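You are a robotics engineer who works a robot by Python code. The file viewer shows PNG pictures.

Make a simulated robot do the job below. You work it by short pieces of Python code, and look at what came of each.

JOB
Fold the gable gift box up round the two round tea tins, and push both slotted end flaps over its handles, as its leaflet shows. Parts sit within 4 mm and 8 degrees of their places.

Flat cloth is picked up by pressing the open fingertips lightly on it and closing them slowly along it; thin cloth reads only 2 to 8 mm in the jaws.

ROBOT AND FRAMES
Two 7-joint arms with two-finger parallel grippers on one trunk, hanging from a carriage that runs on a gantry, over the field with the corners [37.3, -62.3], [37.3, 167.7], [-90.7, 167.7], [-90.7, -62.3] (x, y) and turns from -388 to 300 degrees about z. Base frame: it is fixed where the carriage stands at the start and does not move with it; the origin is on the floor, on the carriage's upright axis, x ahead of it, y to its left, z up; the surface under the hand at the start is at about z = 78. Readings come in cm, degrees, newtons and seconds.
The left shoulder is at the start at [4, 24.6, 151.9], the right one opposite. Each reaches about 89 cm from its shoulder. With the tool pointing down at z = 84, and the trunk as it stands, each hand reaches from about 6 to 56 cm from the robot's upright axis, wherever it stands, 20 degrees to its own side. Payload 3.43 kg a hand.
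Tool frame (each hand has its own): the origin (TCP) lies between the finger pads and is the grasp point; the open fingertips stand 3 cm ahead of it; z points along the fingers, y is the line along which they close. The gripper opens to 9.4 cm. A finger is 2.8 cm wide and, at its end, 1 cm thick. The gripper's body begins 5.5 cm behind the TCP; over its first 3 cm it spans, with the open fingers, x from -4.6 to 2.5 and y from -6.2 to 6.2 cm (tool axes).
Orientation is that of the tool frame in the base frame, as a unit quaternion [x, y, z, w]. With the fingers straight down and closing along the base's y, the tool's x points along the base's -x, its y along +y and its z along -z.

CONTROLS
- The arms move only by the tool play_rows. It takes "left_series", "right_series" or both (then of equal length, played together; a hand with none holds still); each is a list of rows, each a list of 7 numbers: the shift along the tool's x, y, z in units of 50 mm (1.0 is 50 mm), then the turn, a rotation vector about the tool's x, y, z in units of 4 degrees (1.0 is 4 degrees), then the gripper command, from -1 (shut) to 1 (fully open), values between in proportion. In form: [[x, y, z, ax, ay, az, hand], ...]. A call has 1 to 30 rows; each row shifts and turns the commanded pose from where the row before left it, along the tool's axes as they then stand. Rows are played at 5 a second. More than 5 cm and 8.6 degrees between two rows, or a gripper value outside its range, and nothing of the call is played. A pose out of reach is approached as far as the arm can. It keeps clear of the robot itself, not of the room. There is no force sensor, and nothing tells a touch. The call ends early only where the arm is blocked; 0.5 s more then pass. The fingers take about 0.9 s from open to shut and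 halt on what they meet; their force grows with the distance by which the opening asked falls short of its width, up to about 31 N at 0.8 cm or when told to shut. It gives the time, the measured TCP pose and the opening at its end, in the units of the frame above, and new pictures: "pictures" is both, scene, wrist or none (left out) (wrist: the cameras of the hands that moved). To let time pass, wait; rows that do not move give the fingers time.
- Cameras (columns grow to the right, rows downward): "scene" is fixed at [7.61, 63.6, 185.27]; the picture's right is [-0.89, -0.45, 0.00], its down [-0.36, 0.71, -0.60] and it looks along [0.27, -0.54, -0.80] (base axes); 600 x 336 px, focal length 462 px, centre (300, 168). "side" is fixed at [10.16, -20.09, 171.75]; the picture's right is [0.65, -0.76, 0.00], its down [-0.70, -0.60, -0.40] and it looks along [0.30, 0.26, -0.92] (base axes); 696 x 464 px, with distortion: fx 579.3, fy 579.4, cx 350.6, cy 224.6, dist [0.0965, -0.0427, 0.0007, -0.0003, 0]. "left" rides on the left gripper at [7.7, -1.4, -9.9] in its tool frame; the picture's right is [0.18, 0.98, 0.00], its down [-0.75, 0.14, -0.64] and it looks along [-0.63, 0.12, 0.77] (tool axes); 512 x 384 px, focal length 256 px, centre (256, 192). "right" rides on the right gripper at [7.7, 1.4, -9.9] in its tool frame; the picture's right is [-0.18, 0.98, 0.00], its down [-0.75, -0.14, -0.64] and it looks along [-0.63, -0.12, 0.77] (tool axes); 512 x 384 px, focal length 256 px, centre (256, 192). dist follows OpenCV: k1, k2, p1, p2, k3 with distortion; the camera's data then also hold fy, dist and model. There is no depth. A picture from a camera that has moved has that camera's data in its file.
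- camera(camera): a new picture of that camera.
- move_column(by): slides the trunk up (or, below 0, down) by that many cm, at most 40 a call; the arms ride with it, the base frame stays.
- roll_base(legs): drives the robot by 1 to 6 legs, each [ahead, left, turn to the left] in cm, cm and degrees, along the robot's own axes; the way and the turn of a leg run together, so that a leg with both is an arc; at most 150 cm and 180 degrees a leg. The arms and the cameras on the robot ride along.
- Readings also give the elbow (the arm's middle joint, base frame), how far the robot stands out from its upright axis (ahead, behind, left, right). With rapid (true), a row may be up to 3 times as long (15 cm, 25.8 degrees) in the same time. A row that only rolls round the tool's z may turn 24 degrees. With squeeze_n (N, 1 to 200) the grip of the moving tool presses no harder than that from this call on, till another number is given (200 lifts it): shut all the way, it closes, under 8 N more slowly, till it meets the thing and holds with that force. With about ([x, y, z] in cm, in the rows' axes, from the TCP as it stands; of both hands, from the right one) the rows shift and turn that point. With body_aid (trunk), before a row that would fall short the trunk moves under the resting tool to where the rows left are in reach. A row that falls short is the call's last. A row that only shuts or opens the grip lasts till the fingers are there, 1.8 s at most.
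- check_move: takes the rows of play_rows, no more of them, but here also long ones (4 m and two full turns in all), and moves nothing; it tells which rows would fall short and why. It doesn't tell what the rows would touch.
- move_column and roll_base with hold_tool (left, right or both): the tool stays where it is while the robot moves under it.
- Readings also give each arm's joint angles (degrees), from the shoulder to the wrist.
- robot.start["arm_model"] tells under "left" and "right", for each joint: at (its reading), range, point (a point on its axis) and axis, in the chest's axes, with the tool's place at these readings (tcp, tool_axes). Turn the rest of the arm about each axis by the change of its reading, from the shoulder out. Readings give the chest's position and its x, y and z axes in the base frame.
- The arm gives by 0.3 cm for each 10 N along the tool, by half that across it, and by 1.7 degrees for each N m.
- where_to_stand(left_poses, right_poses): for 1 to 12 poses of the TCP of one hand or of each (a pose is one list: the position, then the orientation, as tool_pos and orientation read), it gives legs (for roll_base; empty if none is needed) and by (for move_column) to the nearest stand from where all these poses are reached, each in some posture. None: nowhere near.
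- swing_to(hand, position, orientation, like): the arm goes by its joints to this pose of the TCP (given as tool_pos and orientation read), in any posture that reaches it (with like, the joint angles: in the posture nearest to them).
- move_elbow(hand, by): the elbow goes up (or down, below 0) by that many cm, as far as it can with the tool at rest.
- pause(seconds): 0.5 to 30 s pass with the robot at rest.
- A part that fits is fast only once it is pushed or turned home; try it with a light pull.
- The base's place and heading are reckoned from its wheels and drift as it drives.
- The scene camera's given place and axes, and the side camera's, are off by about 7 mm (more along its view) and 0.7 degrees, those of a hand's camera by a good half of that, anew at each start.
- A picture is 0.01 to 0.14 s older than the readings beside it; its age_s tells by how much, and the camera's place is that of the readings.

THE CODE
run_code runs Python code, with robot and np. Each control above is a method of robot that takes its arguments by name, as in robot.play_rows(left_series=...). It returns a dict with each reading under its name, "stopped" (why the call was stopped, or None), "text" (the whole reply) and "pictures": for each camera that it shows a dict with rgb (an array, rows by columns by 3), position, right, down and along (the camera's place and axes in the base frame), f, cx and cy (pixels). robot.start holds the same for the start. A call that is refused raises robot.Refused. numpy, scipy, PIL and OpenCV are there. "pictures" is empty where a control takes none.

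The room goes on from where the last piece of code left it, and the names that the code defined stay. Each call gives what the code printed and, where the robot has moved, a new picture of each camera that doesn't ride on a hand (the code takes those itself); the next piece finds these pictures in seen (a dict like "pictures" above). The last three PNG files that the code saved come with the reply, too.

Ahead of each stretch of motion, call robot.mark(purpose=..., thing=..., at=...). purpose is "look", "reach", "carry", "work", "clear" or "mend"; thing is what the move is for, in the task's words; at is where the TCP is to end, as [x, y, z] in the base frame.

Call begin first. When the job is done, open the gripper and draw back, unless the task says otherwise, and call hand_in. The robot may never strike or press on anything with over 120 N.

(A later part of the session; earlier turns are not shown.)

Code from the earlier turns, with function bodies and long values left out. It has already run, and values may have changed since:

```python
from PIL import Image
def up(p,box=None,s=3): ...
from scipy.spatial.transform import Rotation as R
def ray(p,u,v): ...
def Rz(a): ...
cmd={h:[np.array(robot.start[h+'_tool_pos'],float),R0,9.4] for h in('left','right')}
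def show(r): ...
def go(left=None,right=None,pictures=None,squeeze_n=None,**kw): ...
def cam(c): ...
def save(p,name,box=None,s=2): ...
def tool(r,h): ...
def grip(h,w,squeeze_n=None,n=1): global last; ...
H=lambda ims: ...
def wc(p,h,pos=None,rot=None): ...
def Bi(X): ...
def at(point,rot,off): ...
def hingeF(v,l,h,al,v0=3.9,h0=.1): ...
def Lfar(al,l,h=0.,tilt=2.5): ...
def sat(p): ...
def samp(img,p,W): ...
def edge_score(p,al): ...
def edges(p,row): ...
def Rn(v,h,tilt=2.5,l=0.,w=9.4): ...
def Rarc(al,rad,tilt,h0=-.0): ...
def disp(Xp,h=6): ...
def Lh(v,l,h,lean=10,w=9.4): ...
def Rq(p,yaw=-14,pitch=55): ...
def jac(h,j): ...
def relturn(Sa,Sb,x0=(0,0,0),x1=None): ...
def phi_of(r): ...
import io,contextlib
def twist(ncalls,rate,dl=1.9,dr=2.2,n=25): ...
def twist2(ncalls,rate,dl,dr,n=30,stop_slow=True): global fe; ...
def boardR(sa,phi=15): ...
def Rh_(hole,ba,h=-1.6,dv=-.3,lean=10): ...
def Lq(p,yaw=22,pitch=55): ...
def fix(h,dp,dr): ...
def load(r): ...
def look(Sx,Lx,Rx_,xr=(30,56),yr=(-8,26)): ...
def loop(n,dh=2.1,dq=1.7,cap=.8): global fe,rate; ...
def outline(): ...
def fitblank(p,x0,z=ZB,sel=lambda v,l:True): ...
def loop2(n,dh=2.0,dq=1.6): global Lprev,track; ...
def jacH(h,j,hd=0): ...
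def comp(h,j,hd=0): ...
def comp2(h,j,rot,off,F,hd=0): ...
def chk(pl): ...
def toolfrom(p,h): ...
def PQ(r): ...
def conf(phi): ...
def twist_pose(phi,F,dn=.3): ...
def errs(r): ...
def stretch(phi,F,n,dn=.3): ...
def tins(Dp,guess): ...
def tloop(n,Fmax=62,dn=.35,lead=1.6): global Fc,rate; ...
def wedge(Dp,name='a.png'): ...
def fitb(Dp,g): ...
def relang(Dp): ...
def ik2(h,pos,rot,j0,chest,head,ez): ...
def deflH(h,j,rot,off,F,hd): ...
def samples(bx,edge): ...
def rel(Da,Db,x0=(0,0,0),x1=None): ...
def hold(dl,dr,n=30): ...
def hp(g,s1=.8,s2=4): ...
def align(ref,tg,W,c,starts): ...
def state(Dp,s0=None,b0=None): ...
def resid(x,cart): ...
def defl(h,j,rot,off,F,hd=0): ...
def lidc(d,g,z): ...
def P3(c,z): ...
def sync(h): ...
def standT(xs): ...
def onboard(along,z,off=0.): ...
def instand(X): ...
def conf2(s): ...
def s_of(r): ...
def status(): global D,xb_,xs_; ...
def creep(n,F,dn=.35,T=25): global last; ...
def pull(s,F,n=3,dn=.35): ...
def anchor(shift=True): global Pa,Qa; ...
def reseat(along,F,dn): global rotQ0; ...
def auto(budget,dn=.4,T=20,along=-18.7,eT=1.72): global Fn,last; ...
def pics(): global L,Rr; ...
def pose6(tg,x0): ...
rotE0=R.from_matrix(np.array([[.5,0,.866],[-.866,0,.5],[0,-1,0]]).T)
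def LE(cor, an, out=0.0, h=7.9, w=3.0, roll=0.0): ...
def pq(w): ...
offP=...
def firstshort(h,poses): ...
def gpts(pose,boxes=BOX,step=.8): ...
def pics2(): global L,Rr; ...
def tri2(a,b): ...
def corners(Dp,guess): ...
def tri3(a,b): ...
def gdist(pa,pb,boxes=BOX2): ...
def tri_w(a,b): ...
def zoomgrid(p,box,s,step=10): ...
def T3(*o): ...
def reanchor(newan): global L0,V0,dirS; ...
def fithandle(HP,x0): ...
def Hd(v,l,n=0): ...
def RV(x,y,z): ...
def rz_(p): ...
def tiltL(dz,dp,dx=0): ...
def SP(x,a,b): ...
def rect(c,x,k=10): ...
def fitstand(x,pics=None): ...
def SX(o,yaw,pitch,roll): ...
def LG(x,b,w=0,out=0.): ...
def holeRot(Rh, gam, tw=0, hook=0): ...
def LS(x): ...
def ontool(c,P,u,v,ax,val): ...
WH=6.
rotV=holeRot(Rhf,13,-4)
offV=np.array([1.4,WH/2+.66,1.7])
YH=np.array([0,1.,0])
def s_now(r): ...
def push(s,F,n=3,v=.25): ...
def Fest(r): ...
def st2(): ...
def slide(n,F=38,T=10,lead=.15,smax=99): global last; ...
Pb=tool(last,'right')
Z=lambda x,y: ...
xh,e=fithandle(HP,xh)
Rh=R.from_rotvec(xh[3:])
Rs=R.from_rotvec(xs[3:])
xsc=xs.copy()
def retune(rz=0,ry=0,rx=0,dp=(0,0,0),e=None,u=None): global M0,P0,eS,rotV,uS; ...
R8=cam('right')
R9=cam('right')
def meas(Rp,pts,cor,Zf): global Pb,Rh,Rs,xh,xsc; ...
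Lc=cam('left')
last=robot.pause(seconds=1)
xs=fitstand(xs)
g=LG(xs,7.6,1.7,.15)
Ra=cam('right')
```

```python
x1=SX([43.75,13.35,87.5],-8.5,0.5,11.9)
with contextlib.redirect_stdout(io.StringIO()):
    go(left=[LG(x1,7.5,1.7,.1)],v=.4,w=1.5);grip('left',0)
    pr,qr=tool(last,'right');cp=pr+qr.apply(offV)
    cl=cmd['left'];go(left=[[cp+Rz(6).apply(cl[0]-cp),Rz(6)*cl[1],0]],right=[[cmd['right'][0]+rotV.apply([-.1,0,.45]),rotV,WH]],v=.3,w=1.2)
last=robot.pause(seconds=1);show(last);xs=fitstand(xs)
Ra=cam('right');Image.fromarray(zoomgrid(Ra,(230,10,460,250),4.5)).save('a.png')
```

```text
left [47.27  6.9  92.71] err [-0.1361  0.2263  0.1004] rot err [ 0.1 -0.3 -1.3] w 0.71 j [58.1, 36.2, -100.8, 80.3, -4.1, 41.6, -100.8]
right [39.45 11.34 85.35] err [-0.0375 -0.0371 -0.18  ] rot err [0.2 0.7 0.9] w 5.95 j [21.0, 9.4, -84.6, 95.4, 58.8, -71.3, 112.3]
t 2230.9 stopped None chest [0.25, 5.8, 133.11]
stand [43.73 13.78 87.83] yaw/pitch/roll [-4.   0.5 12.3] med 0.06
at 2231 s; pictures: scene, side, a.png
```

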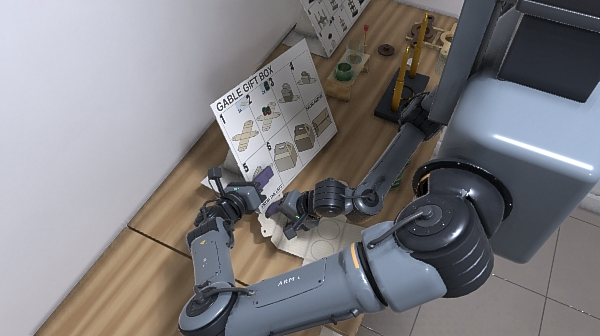

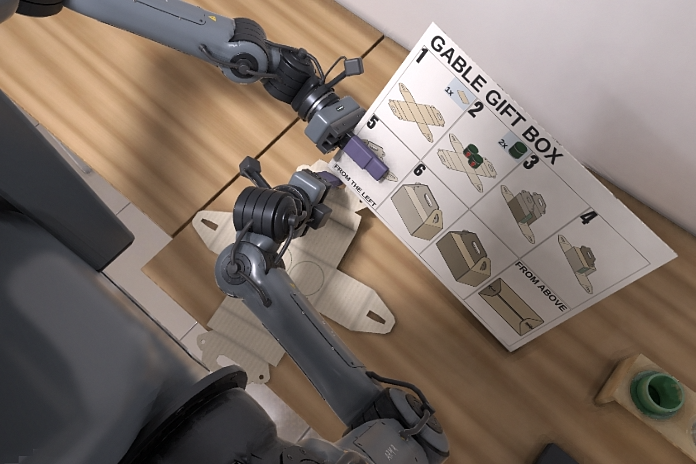

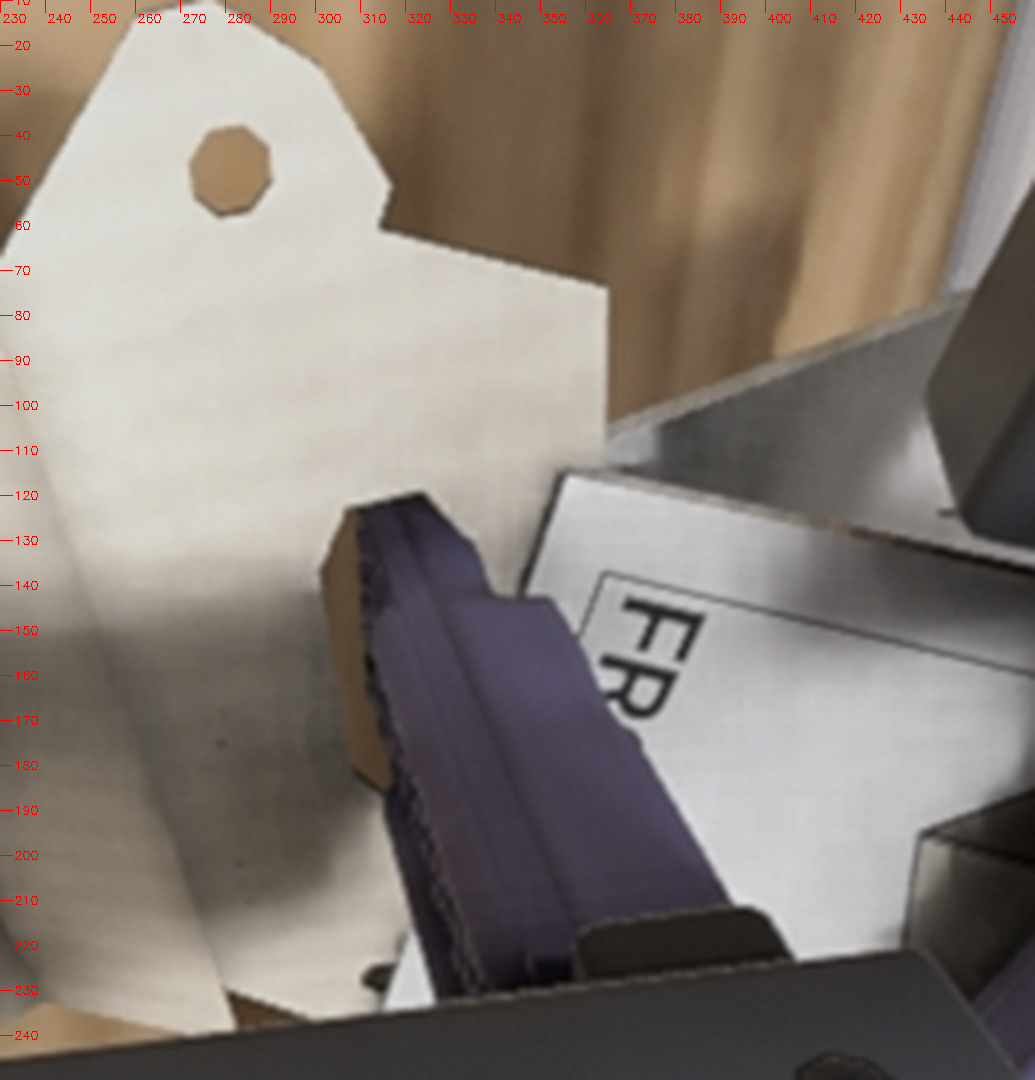

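```python
Z2=lambda x,y:(230+x/4.5,10+y/4.5)
meas(Ra,{'holeL_near':(350,509),'holeL_far':(424,491),'holeL_c':(320,571),'holeR_near':(354,768),'BL':(609,287),'notchL':(379,229),'smallL':(231,171),'baseR':(226,987),'smallR':(381,977)},(566,473),Z2)
```

```text
[43.1  11.51 86.15] 1.4
{'nL': [1.99, 2.8, 1.61], 'fL': [2.05, 3.6, 1.54], 'cL': [1.29, 2.46, 1.67], 'cR': [-1.7, 2.71, 1.76], 'tL': [1.41, 4.02, 1.52], 'tR': [-1.58, 4.27, 1.61]}
corner [43.6661 13.9345 87.6248] rel [-0.38 -2.72 -0.92] [[0.69, -0.24, -0.68], [0.33, 0.95, -0.0], [0.64, -0.22, 0.73]]
edge in tool [[2.25, 4.86, 1.01], [0.31, 4.37, 1.11], [-1.63, 3.88, 1.22]]
left in stand [ 3.97 -5.42  6.21] [-0.2 -0.2  0.2] board edge in left tool [[-7.33, 0.35, -5.46], [-3.33, 0.34, -5.44], [0.67, 0.32, -5.41], [4.67, 0.31, -5.39]]
at 2231 s; pictures: none, as the robot has not moved
```

```python
eS=Rz(-2).apply(Rs.apply([0,1,0]));uS=Rh.apply(Rz(-8).apply([0,1,0]));print(eS,uS)
L0=[cmd['left'][0].copy(),cmd['left'][1]];P0=cmd['right'][0]+rotV.apply([.6,-.45,.1])
pL,qL=tool(last,'left');M0=(Pb[0]+Pb[1].apply(offV+[.6,-.45,.1]))-(pL+qL.apply(offP))
robot.mark(purpose='mend',thing='far handle of the box, wedged in the leaflet stand',at=(P0+5*eS-2.5*YH).round(1).tolist())
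push(0,0,n=4);push(.2,25,n=5);last=robot.pause(seconds=1);st2()
slide(5,F=42,T=14,lead=.2);xs=fitstand(xs);R10=cam('right')
Image.fromarray(zoomgrid(R10,(230,10,460,250),4.5)).save('a.png')
```

```text
[0.1041 0.9715 0.2128] [-0.0723  0.9936  0.0865]
t 2235 s 0.15 F 18 eL [-0.25  1.26 -0.14] eR [ 0.36 -0.64 -0.16] rotR [-0.8  0.3  1.8] rotL [-0.1 -0.2 -2. ] w 0.77 6.04
t 2250 s 0.75 F 28 eL [-0.21  1.6  -0.28] eR [ 0.52 -0.94 -0.46] rotR [-2.   0.2  2.6] rotL [-0.5 -0.5 -2. ] w 1.04 6.05
t 2265 s 0.99 F 37 eL [0.05 1.57 0.08] eR [ 0.31 -1.3  -0.45] rotR [-2.2  0.1  2.6] rotL [-1.2 -0.6 -2.4] w 1.10 5.94
t 2280 s 1.25 F 36 eL [-0.03  1.58  0.14] eR [ 0.29 -1.26 -0.57] rotR [-2.3  0.6  2.5] rotL [-1.4 -0.7 -2.4] w 1.16 5.92
t 2294 s 1.20 F 41 eL [-0.04  1.65  0.12] eR [ 0.41 -1.46 -0.52] rotR [-2.1  0.4  2.4] rotL [-1.3 -0.7 -2.8] w 1.23 5.92
t 2309 s 1.40 F 36 eL [-0.07  1.63  0.13] eR [ 0.4  -1.26 -0.41] rotR [-2.3  0.8  2.5] rotL [-1.7 -0.6 -2.6] w 1.19 5.88
stand [46.47 13.62 86.32] yaw/pitch/roll [-6.9 -1.8  7.7] med 1.86
at 2309 s; pictures: scene, side, a.png
```

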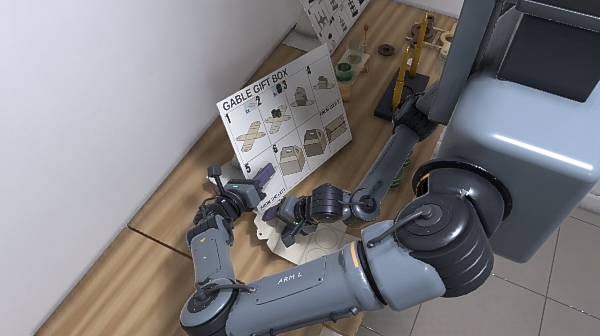

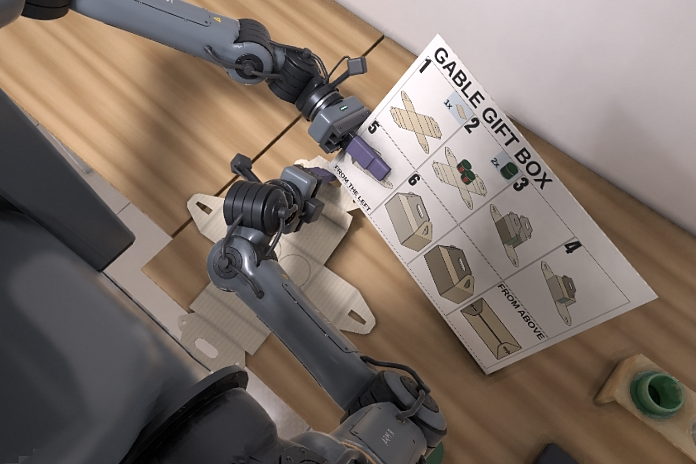

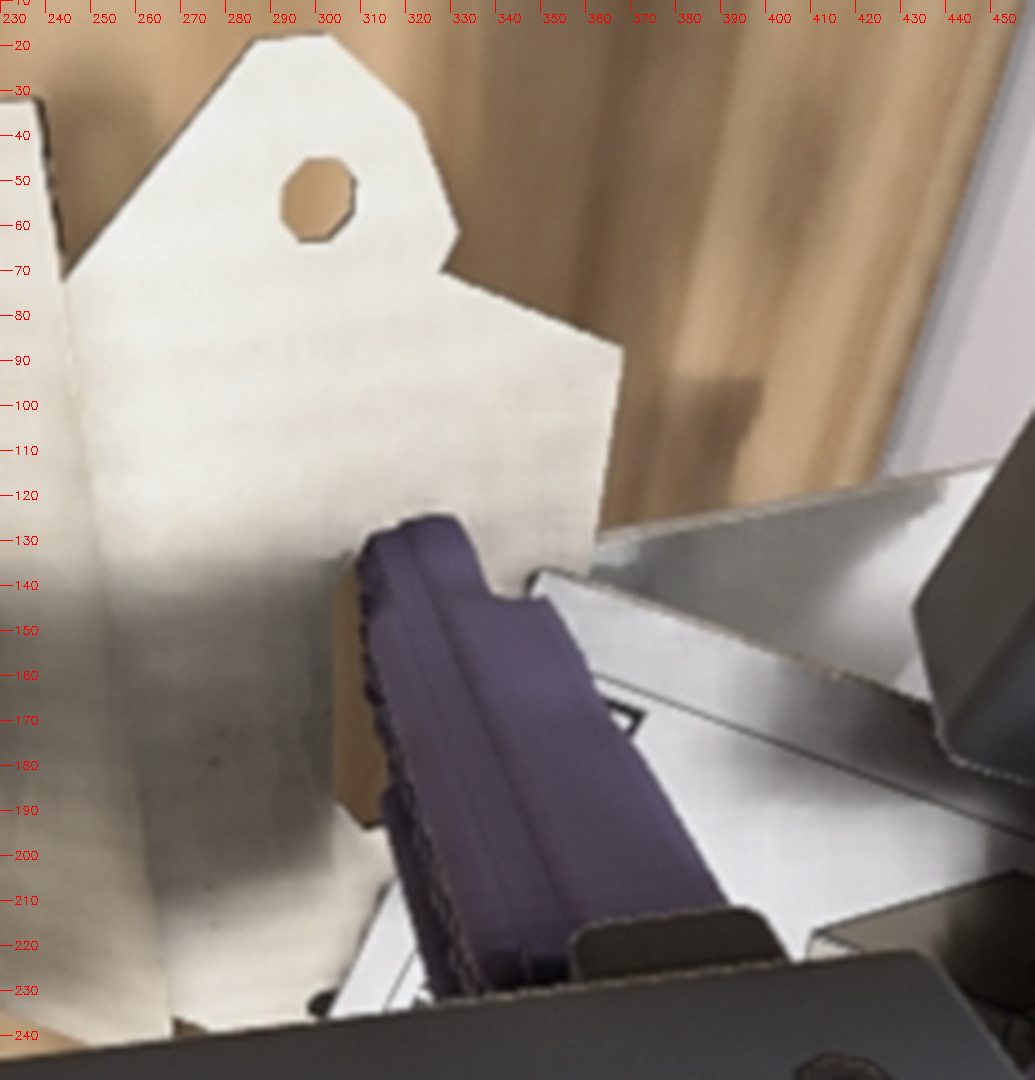

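```python
xs=fitstand(SX([44,13.5,87.5],-11,.5,12))
meas(R10,{'holeR_near':(334,800),'BL':(623,347),'notchL':(439,270),'smallL':(318,199),'baseL':(64,282),'baseR':(173,1016),'smallR':(326,1003)},(541,572),Z2)
```

```text
stand [44.06 13.94 87.15] yaw/pitch/roll [-11.7   0.6  11.3] med 0.05
[43.26 12.36 85.71] 1.6
{'nL': [1.41, 3.08, 2.02], 'fL': [1.36, 3.87, 2.11], 'cL': [0.76, 2.64, 1.98], 'cR': [-2.23, 2.45, 1.99], 'tL': [0.66, 4.2, 2.14], 'tR': [-2.33, 4.01, 2.15]}
corner [44.0199 14.0787 86.9555] rel [-0.38 -2.05 -0.86] [[0.81, -0.27, -0.52], [0.32, 0.95, 0.01], [0.49, -0.17, 0.86]]
edge in tool [[0.81, 4.86, 1.65], [-1.04, 4.1, 1.6], [-2.89, 3.34, 1.56]]
left in stand [ 4.73 -5.33  7.2 ] [-1.1  0.4  6.7] board edge in left tool [[-8.18, -0.09, -5.98], [-4.19, -0.04, -5.68], [-0.2, 0.0, -5.39], [3.79, 0.05, -5.09]]
at 2313 s; pictures: none, as the robot has not moved
```

```python
e1=Rs.apply([0,1,0]);u1=Rh.apply(Rz(-8).apply([0,1,0]));print(e1,u1)
retune(10,0,0,dp=(0,-.1,.5),e=e1,u=u1)
push(s_now(last),36,n=10);last=robot.pause(seconds=3);st2();Ra=cam('right')
slide(4,F=40,T=14,lead=.2);xs=fitstand(xs);R10=cam('right')
Image.fromarray(H([np.array(up(Ra,(230,10,460,250),2.5)),zoomgrid(R10,(230,10,460,250),4.5)])).save('a.png')
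```

```text
[0.2013 0.9597 0.196 ] [0.0489 0.9947 0.0909]
t 2321 s 1.41 F 28 eL [0.04 1.44 0.2 ] eR [ 0.12 -1.06 -0.26] rotR [-1.7  0.4  2.4] rotL [-1.4 -0.5 -3. ] w 1.19 5.95
t 2336 s 1.73 F 32 eL [0.05 1.58 0.1 ] eR [ 0.11 -1.16 -0.32] rotR [-1.5  0.6  2.5] rotL [-1.3 -0.6 -2.9] w 1.19 5.97
t 2351 s 1.54 F 39 eL [0.12 1.71 0.27] eR [ 0.2  -1.47 -0.57] rotR [-1.8  0.6  2.6] rotL [-1.  -0.6 -2.8] w 1.27 5.98
t 2365 s 1.82 F 30 eL [0.11 1.66 0.25] eR [ 0.27 -1.11 -0.42] rotR [-1.8  0.7  2.8] rotL [-1.1 -0.5 -2.8] w 1.20 5.97
t 2380 s 1.97 F 37 eL [0.02 1.52 0.13] eR [ 0.37 -1.4  -0.51] rotR [-1.9  0.6  2.7] rotL [-1.3 -0.6 -2.9] w 1.24 5.98
stand [44.15 13.63 87.18] yaw/pitch/roll [-12.5   0.6  11.3] med 0.05
at 2381 s; pictures: scene, side, a.png
```

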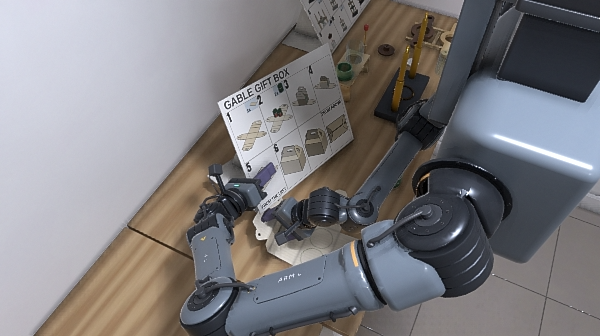

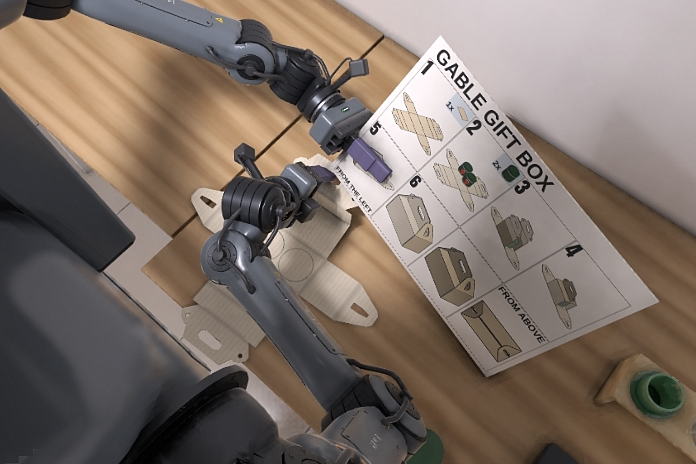

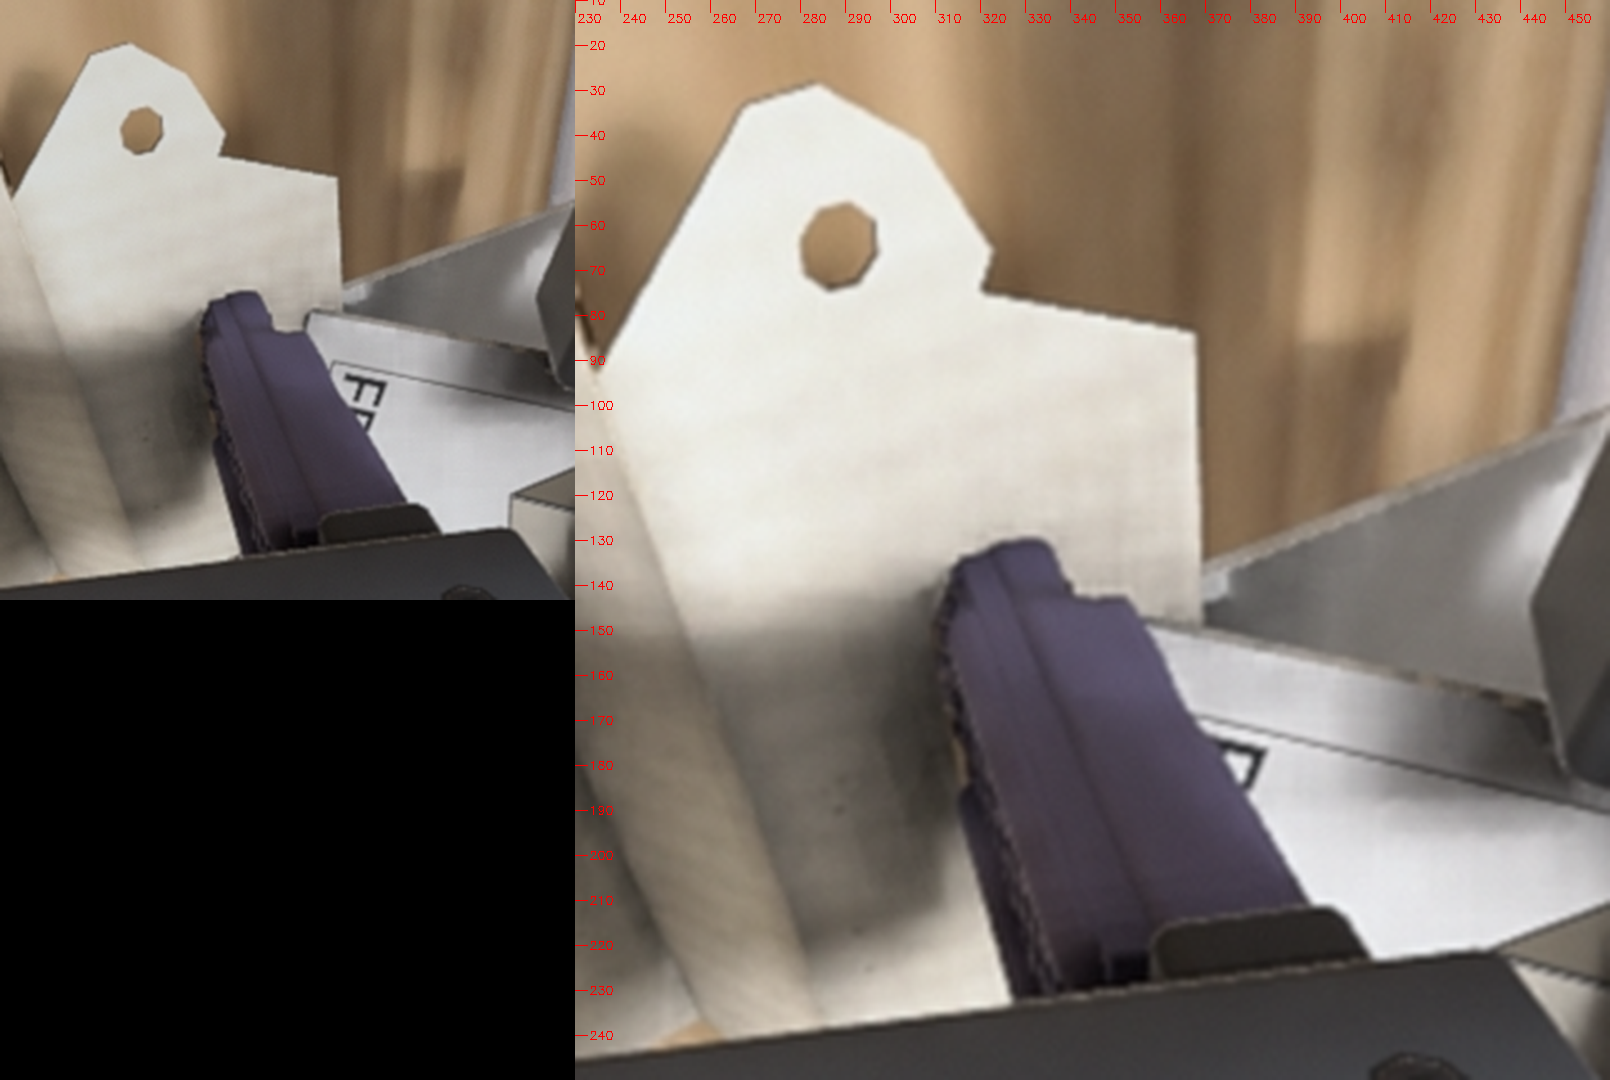

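```python
slide(9,F=41,T=15,lead=.22);xs=fitstand(xs);R11=cam('right')
Image.fromarray(zoomgrid(R11,(230,10,480,250),4.5)).save('a.png');print(gdist(tool(last,'right'),tool(last,'left')))
```

```text
t 2399 s 2.25 F 34 eL [-0.04  1.61  0.18] eR [ 0.38 -1.24 -0.56] rotR [-1.9  0.8  2.7] rotL [-1.1 -0.6 -2.7] w 1.28 5.95
t 2415 s 2.57 F 32 eL [0.11 1.64 0.15] eR [ 0.3  -1.19 -0.46] rotR [-2.   0.6  2.8] rotL [-1.3 -0.7 -2.8] w 1.33 5.96
t 2431 s 2.67 F 35 eL [0.   1.7  0.27] eR [ 0.36 -1.33 -0.47] rotR [-2.1  0.8  2.8] rotL [-1.1 -0.8 -2.8] w 1.41 5.98
t 2447 s 2.64 F 37 eL [0.18 1.79 0.14] eR [ 0.41 -1.36 -0.58] rotR [-2.1  0.6  2.6] rotL [-1.3 -0.7 -2.6] w 1.32 5.98
t 2462 s 2.74 F 35 eL [0.15 1.74 0.13] eR [ 0.4  -1.31 -0.54] rotR [-1.9  0.5  2.9] rotL [-1.3 -0.7 -2.8] w 1.30 5.98
t 2478 s 2.91 F 37 eL [0.08 1.62 0.06] eR [ 0.34 -1.38 -0.46] rotR [-1.9  0.6  3. ] rotL [-1.3 -0.7 -2.8] w 1.22 5.99
t 2494 s 3.17 F 35 eL [0.08 1.57 0.07] eR [ 0.37 -1.32 -0.52] rotR [-1.7  0.6  2.8] rotL [-1.4 -0.6 -2.8] w 1.23 5.98
t 2510 s 3.29 F 36 eL [0.07 1.66 0.18] eR [ 0.57 -1.35 -0.59] rotR [-1.8  0.6  2.9] rotL [-1.1 -0.7 -2.8] w 1.24 5.99
t 2525 s 3.48 F 35 eL [0.19 1.64 0.06] eR [ 0.35 -1.31 -0.48] rotR [-1.8  0.5  2.7] rotL [-1.2 -0.6 -2.8] w 1.20 5.99
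stand [44.16 12.98 87.04] yaw/pitch/roll [-12.3   0.5  11.2] med 0.06
2.2950310574634036
at 2526 s; pictures: scene, side, a.png
```

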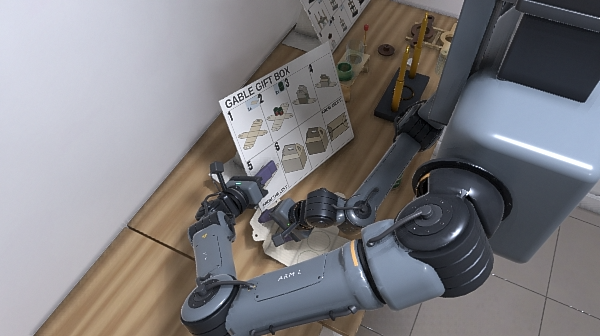

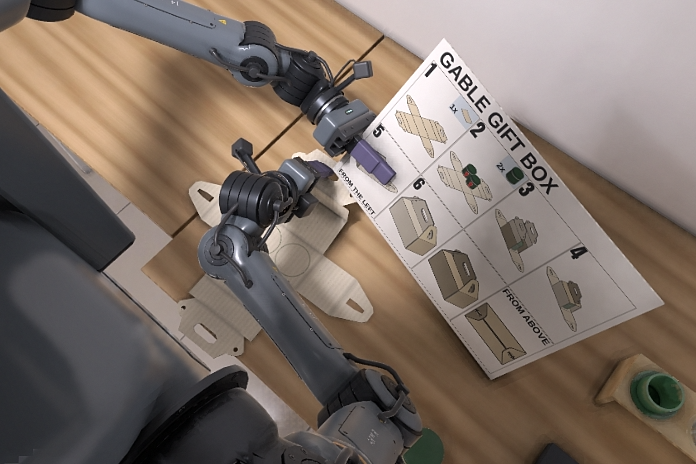

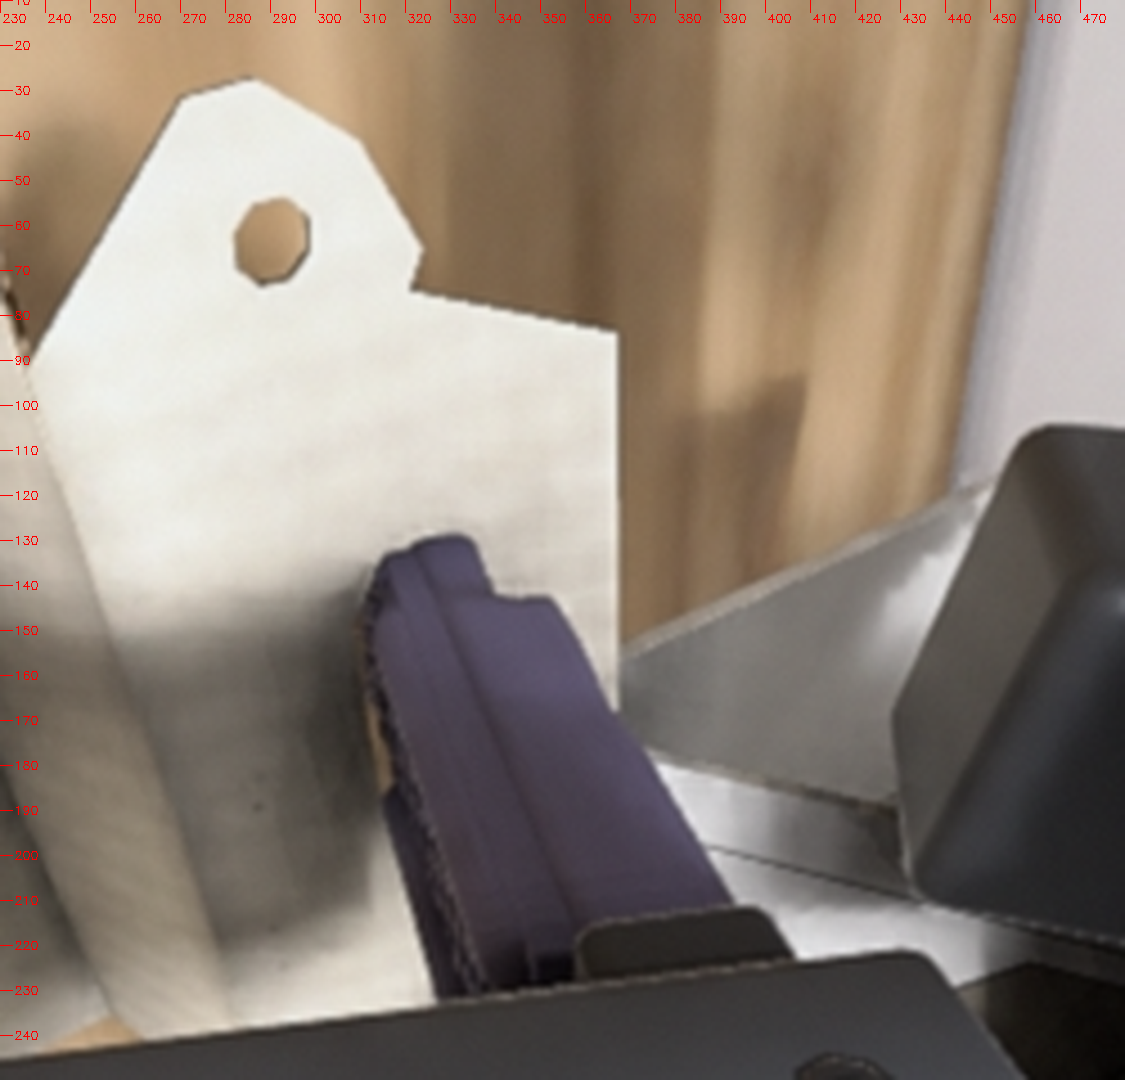

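```python
slide(12,F=42,T=14,lead=.22);xs=fitstand(xs);R11=cam('right')
Image.fromarray(zoomgrid(R11,(230,10,480,250),3.5)).save('a.png');print(gdist(tool(last,'right'),tool(last,'left')))
```

```text
t 2544 s 3.62 F 36 eL [0.15 1.72 0.22] eR [ 0.4  -1.32 -0.53] rotR [-1.9  0.7  2.7] rotL [-1.5 -0.7 -2.8] w 1.26 5.98
t 2558 s 3.96 F 35 eL [ 0.11  1.56 -0.  ] eR [ 0.34 -1.28 -0.45] rotR [-1.8  0.7  2.7] rotL [-0.9 -0.6 -2.8] w 1.29 5.98
t 2573 s 4.20 F 36 eL [0.11 1.63 0.01] eR [ 0.29 -1.31 -0.66] rotR [-1.9  0.7  2.6] rotL [-1.2 -0.7 -2.9] w 1.23 5.94
t 2588 s 4.53 F 34 eL [0.1  1.61 0.04] eR [ 0.31 -1.25 -0.57] rotR [-1.7  0.5  2.8] rotL [-1.2 -0.7 -2.6] w 1.19 5.94
t 2603 s 4.79 F 34 eL [0.05 1.67 0.05] eR [ 0.43 -1.26 -0.47] rotR [-1.6  0.2  2.6] rotL [-1.1 -0.7 -2.9] w 1.21 5.98
t 2618 s 4.93 F 36 eL [0.23 1.75 0.04] eR [ 0.3  -1.3  -0.56] rotR [-1.9  0.5  2.7] rotL [-1.  -0.6 -2.8] w 1.18 6.01
t 2632 s 5.25 F 31 eL [0.2  1.77 0.09] eR [ 0.24 -1.11 -0.61] rotR [-2.   0.8  3. ] rotL [-1.4 -0.8 -2.7] w 1.19 5.95
t 2647 s 5.43 F 37 eL [0.09 1.62 0.06] eR [ 0.16 -1.42 -0.51] rotR [-2.5  0.7  3.6] rotL [-0.9 -0.8 -3.1] w 1.44 5.93
t 2662 s 5.93 F 28 eL [0.11 1.65 0.16] eR [ 0.11 -1.05 -0.56] rotR [-2.4  0.3  3.6] rotL [-1.1 -1.1 -3.7] w 1.70 5.89
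end
stand [44.93 12.15 87.34] yaw/pitch/roll [-17.7   0.6  11.5] med 0.05
2.41490461837936
at 2662 s; pictures: scene, side, a.png
```

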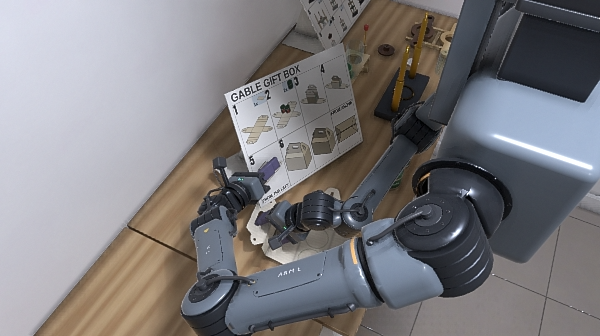

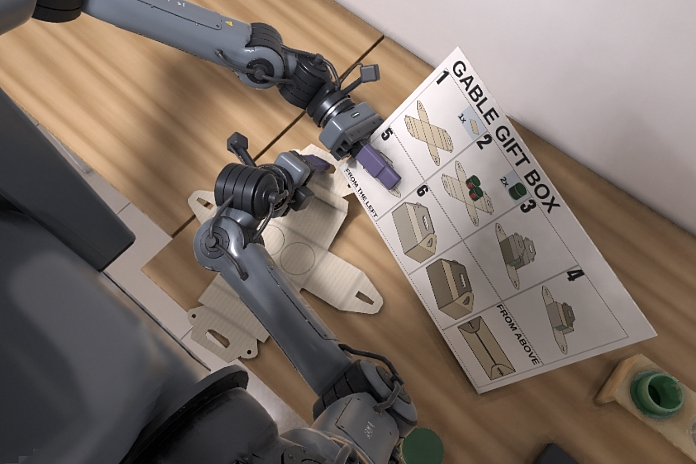

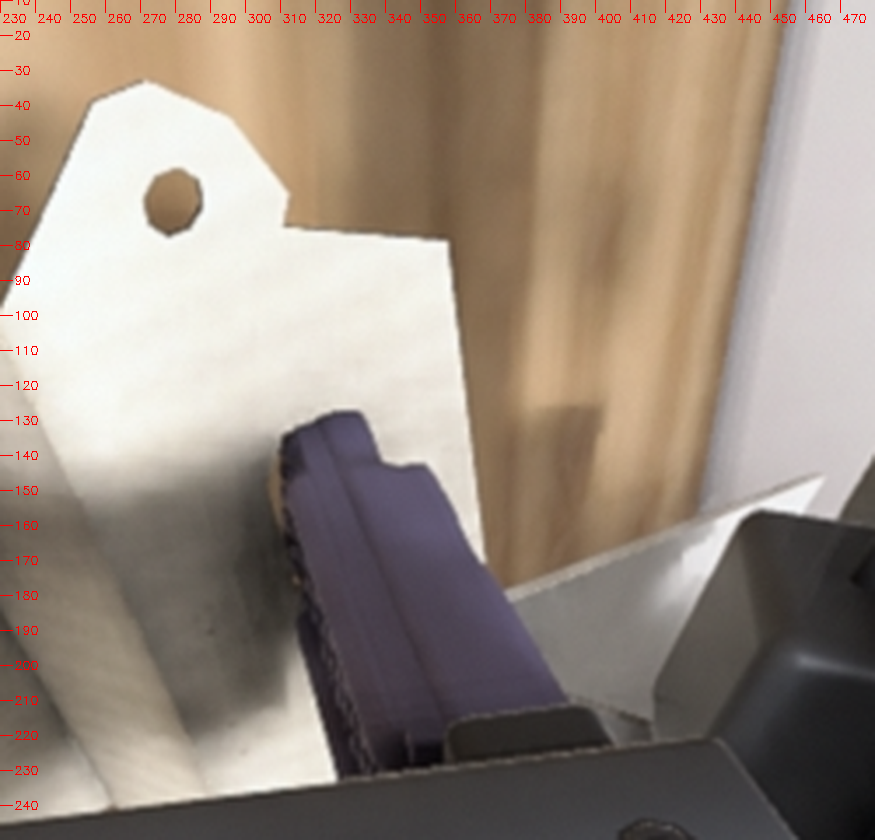

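```python
Z3=lambda x,y:(230+x/3.5,10+y/3.5)
meas(R11,{'BL':(448,240),'notchL':(284,227),'smallL':(173,201),'baseL':(0,307),'holeL_c':(267,478)},None,Z3)
D=cam('side');S=cam('scene')
Image.fromarray(H([zoomgrid(D,(290,130,390,230),8),zoomgrid(S,(235,170,335,270),8)])).save('a.png')
Lc=cam('left');save(Lc,'b.png',None,1.6)
```

```text
[44.17 14.74 86.2 ] 1.0
{'nL': [1.31, 2.98, 1.84], 'fL': [1.46, 3.76, 1.94], 'cL': [0.58, 2.71, 1.8], 'cR': [-2.37, 3.25, 1.81], 'tL': [0.87, 4.24, 1.98], 'tR': [-2.09, 4.78, 1.99]}
corner [44.9266 12.1474 87.3392] rel [-1.5   1.97 -1.58] [[0.75, -0.44, -0.49], [0.48, 0.87, -0.04], [0.45, -0.21, 0.87]]
edge in tool [[-3.24, 5.17, 1.3], [-5.14, 4.55, 1.12], [-7.03, 3.93, 0.94]]
left in stand [ 4.65 -5.39  6.99] [-0.6  1.  11.5] board edge in left tool [[-7.74, -0.59, -6.28], [-3.76, -0.49, -5.85], [0.22, -0.38, -5.41], [4.19, -0.27, -4.98]]
at 2666 s; pictures: a.png, b.png
```

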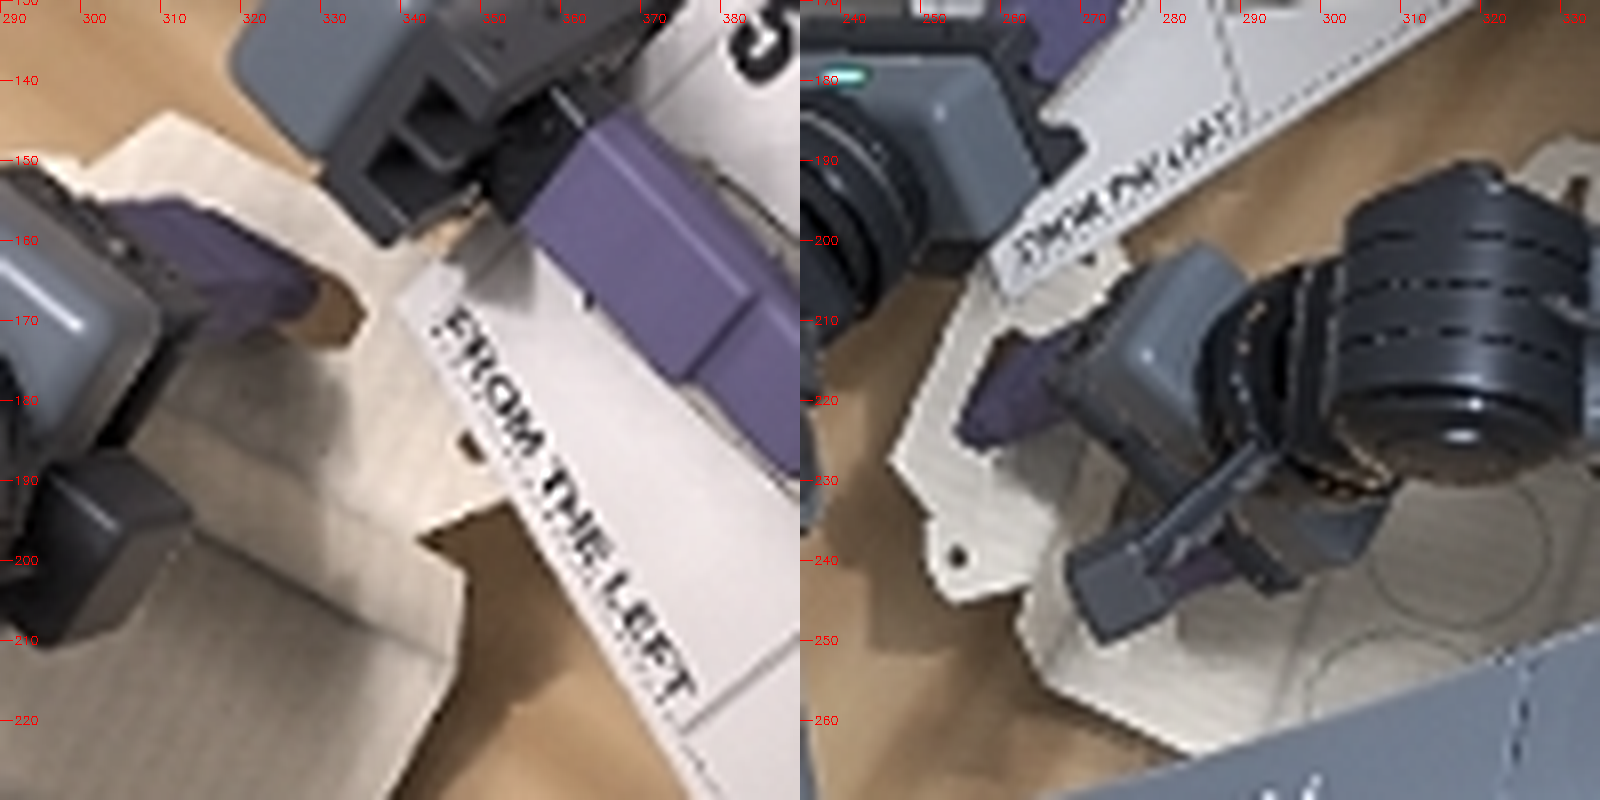

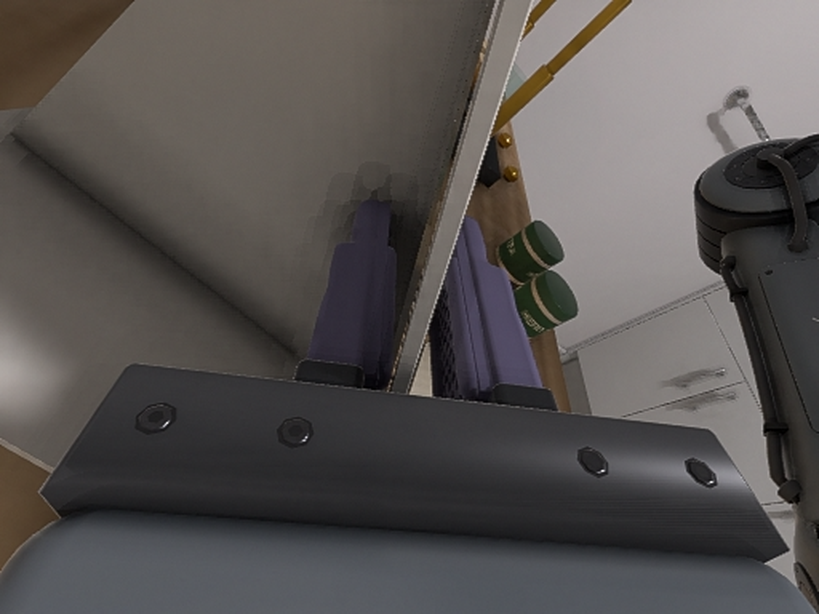

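```python
e1=Rz(3).apply(Rs.apply([0,1,0]));u1=Rh.apply(Rz(-18).apply([0,1,0]));print(e1,u1)
retune(0,0,0,dp=(0,.8,.15),e=e1,u=u1)
push(s_now(last)-.3,34,n=8);last=robot.pause(seconds=8);st2()
slide(4,F=40,T=12,lead=.2);xs=fitstand(xs);R12=cam('right')
D=cam('side');S=cam('scene')
Image.fromarray(H([zoomgrid(D,(290,130,390,230),6),zoomgrid(R12,(230,10,480,250),2.5)])).save('a.png');print(gdist(tool(last,'right'),tool(last,'left')))
```

```text
[0.2506 0.9472 0.1999] [0.1217 0.9829 0.1385]
t 2679 s 5.96 F 25 eL [0.2  1.25 0.3 ] eR [-0.03 -0.89 -0.54] rotR [-2.3  0.7  3.2] rotL [-0.7 -0.5 -3.4] w 1.98 5.83
t 2692 s 6.37 F 29 eL [0.26 1.55 0.35] eR [ 0.01 -1.05 -0.61] rotR [-2.7  0.8  3.5] rotL [-0.1 -0.5 -3.7] w 2.26 5.78
end
stand [45.56 12.16 87.77] yaw/pitch/roll [-21.7   0.5  12.1] med 0.06
1.6529490954350285
at 2692 s; pictures: scene, side, a.png
```

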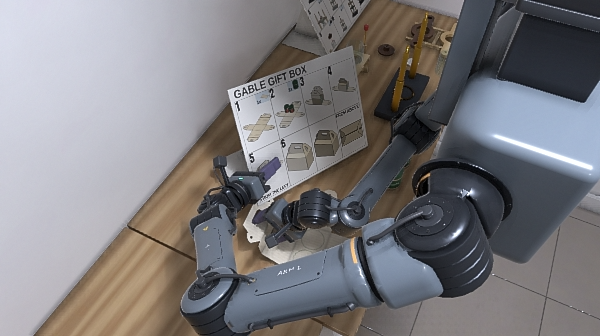

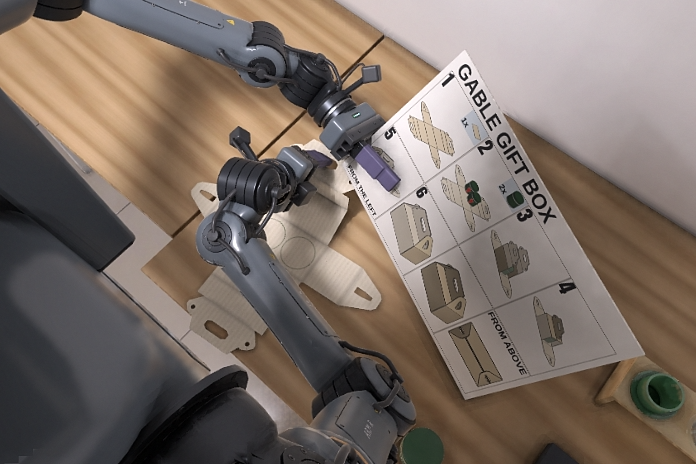

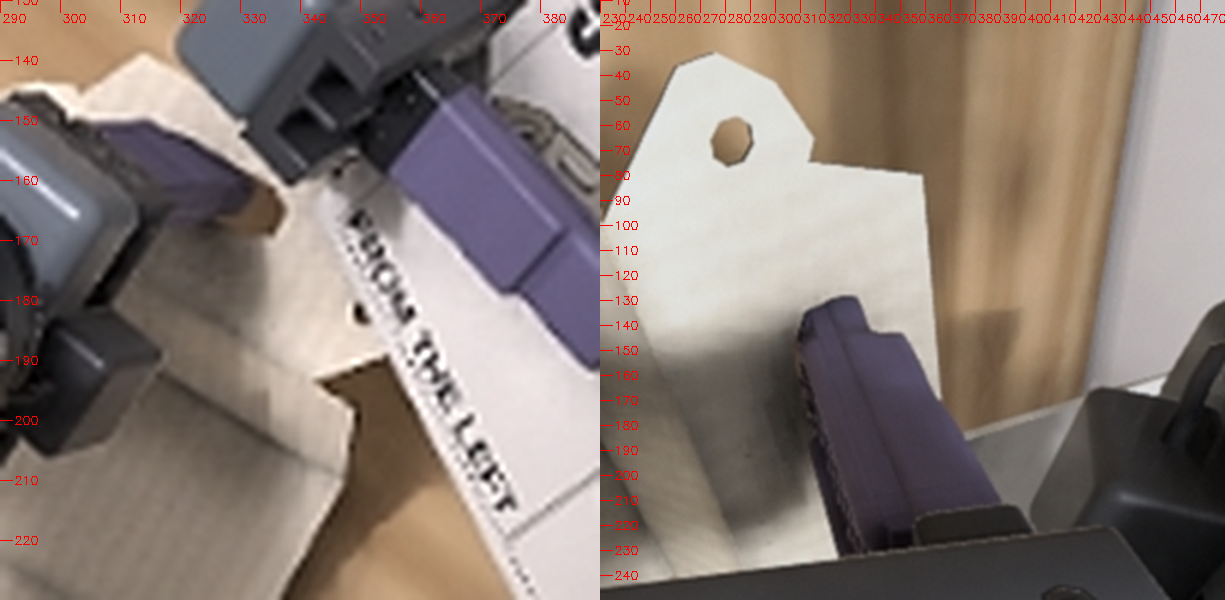

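```python
retune(0,0,0,dp=(0,-.9,-.15))
push(s_now(last)-.9,5,n=10,v=.3);last=robot.pause(seconds=6);st2()
if Fest(last)>10: push(s_now(last)-.4,3,n=4);last=robot.pause(seconds=5);st2()
xs=fitstand(SX([44.3,12,87.3],-14,.5,11.5));R12=cam('right');D=cam('side')
Image.fromarray(H([zoomgrid(D,(290,130,390,230),7),zoomgrid(R12,(230,10,480,250),3.5)])).save('a.png');print(gdist(tool(last,'right'),tool(last,'left')))
```

```text
t 2704 s 4.90 F 8 eL [-0.01  0.86  0.31] eR [ 0.17 -0.38 -0.24] rotR [-1.4  1.2  1.4] rotL [-1.  -0.3 -3.2] w 1.14 5.85
stand [44.39 11.9  87.83] yaw/pitch/roll [-12.2   0.5  12.3] med 0.06
2.020116036416296
at 2705 s; pictures: scene, side, a.png
```

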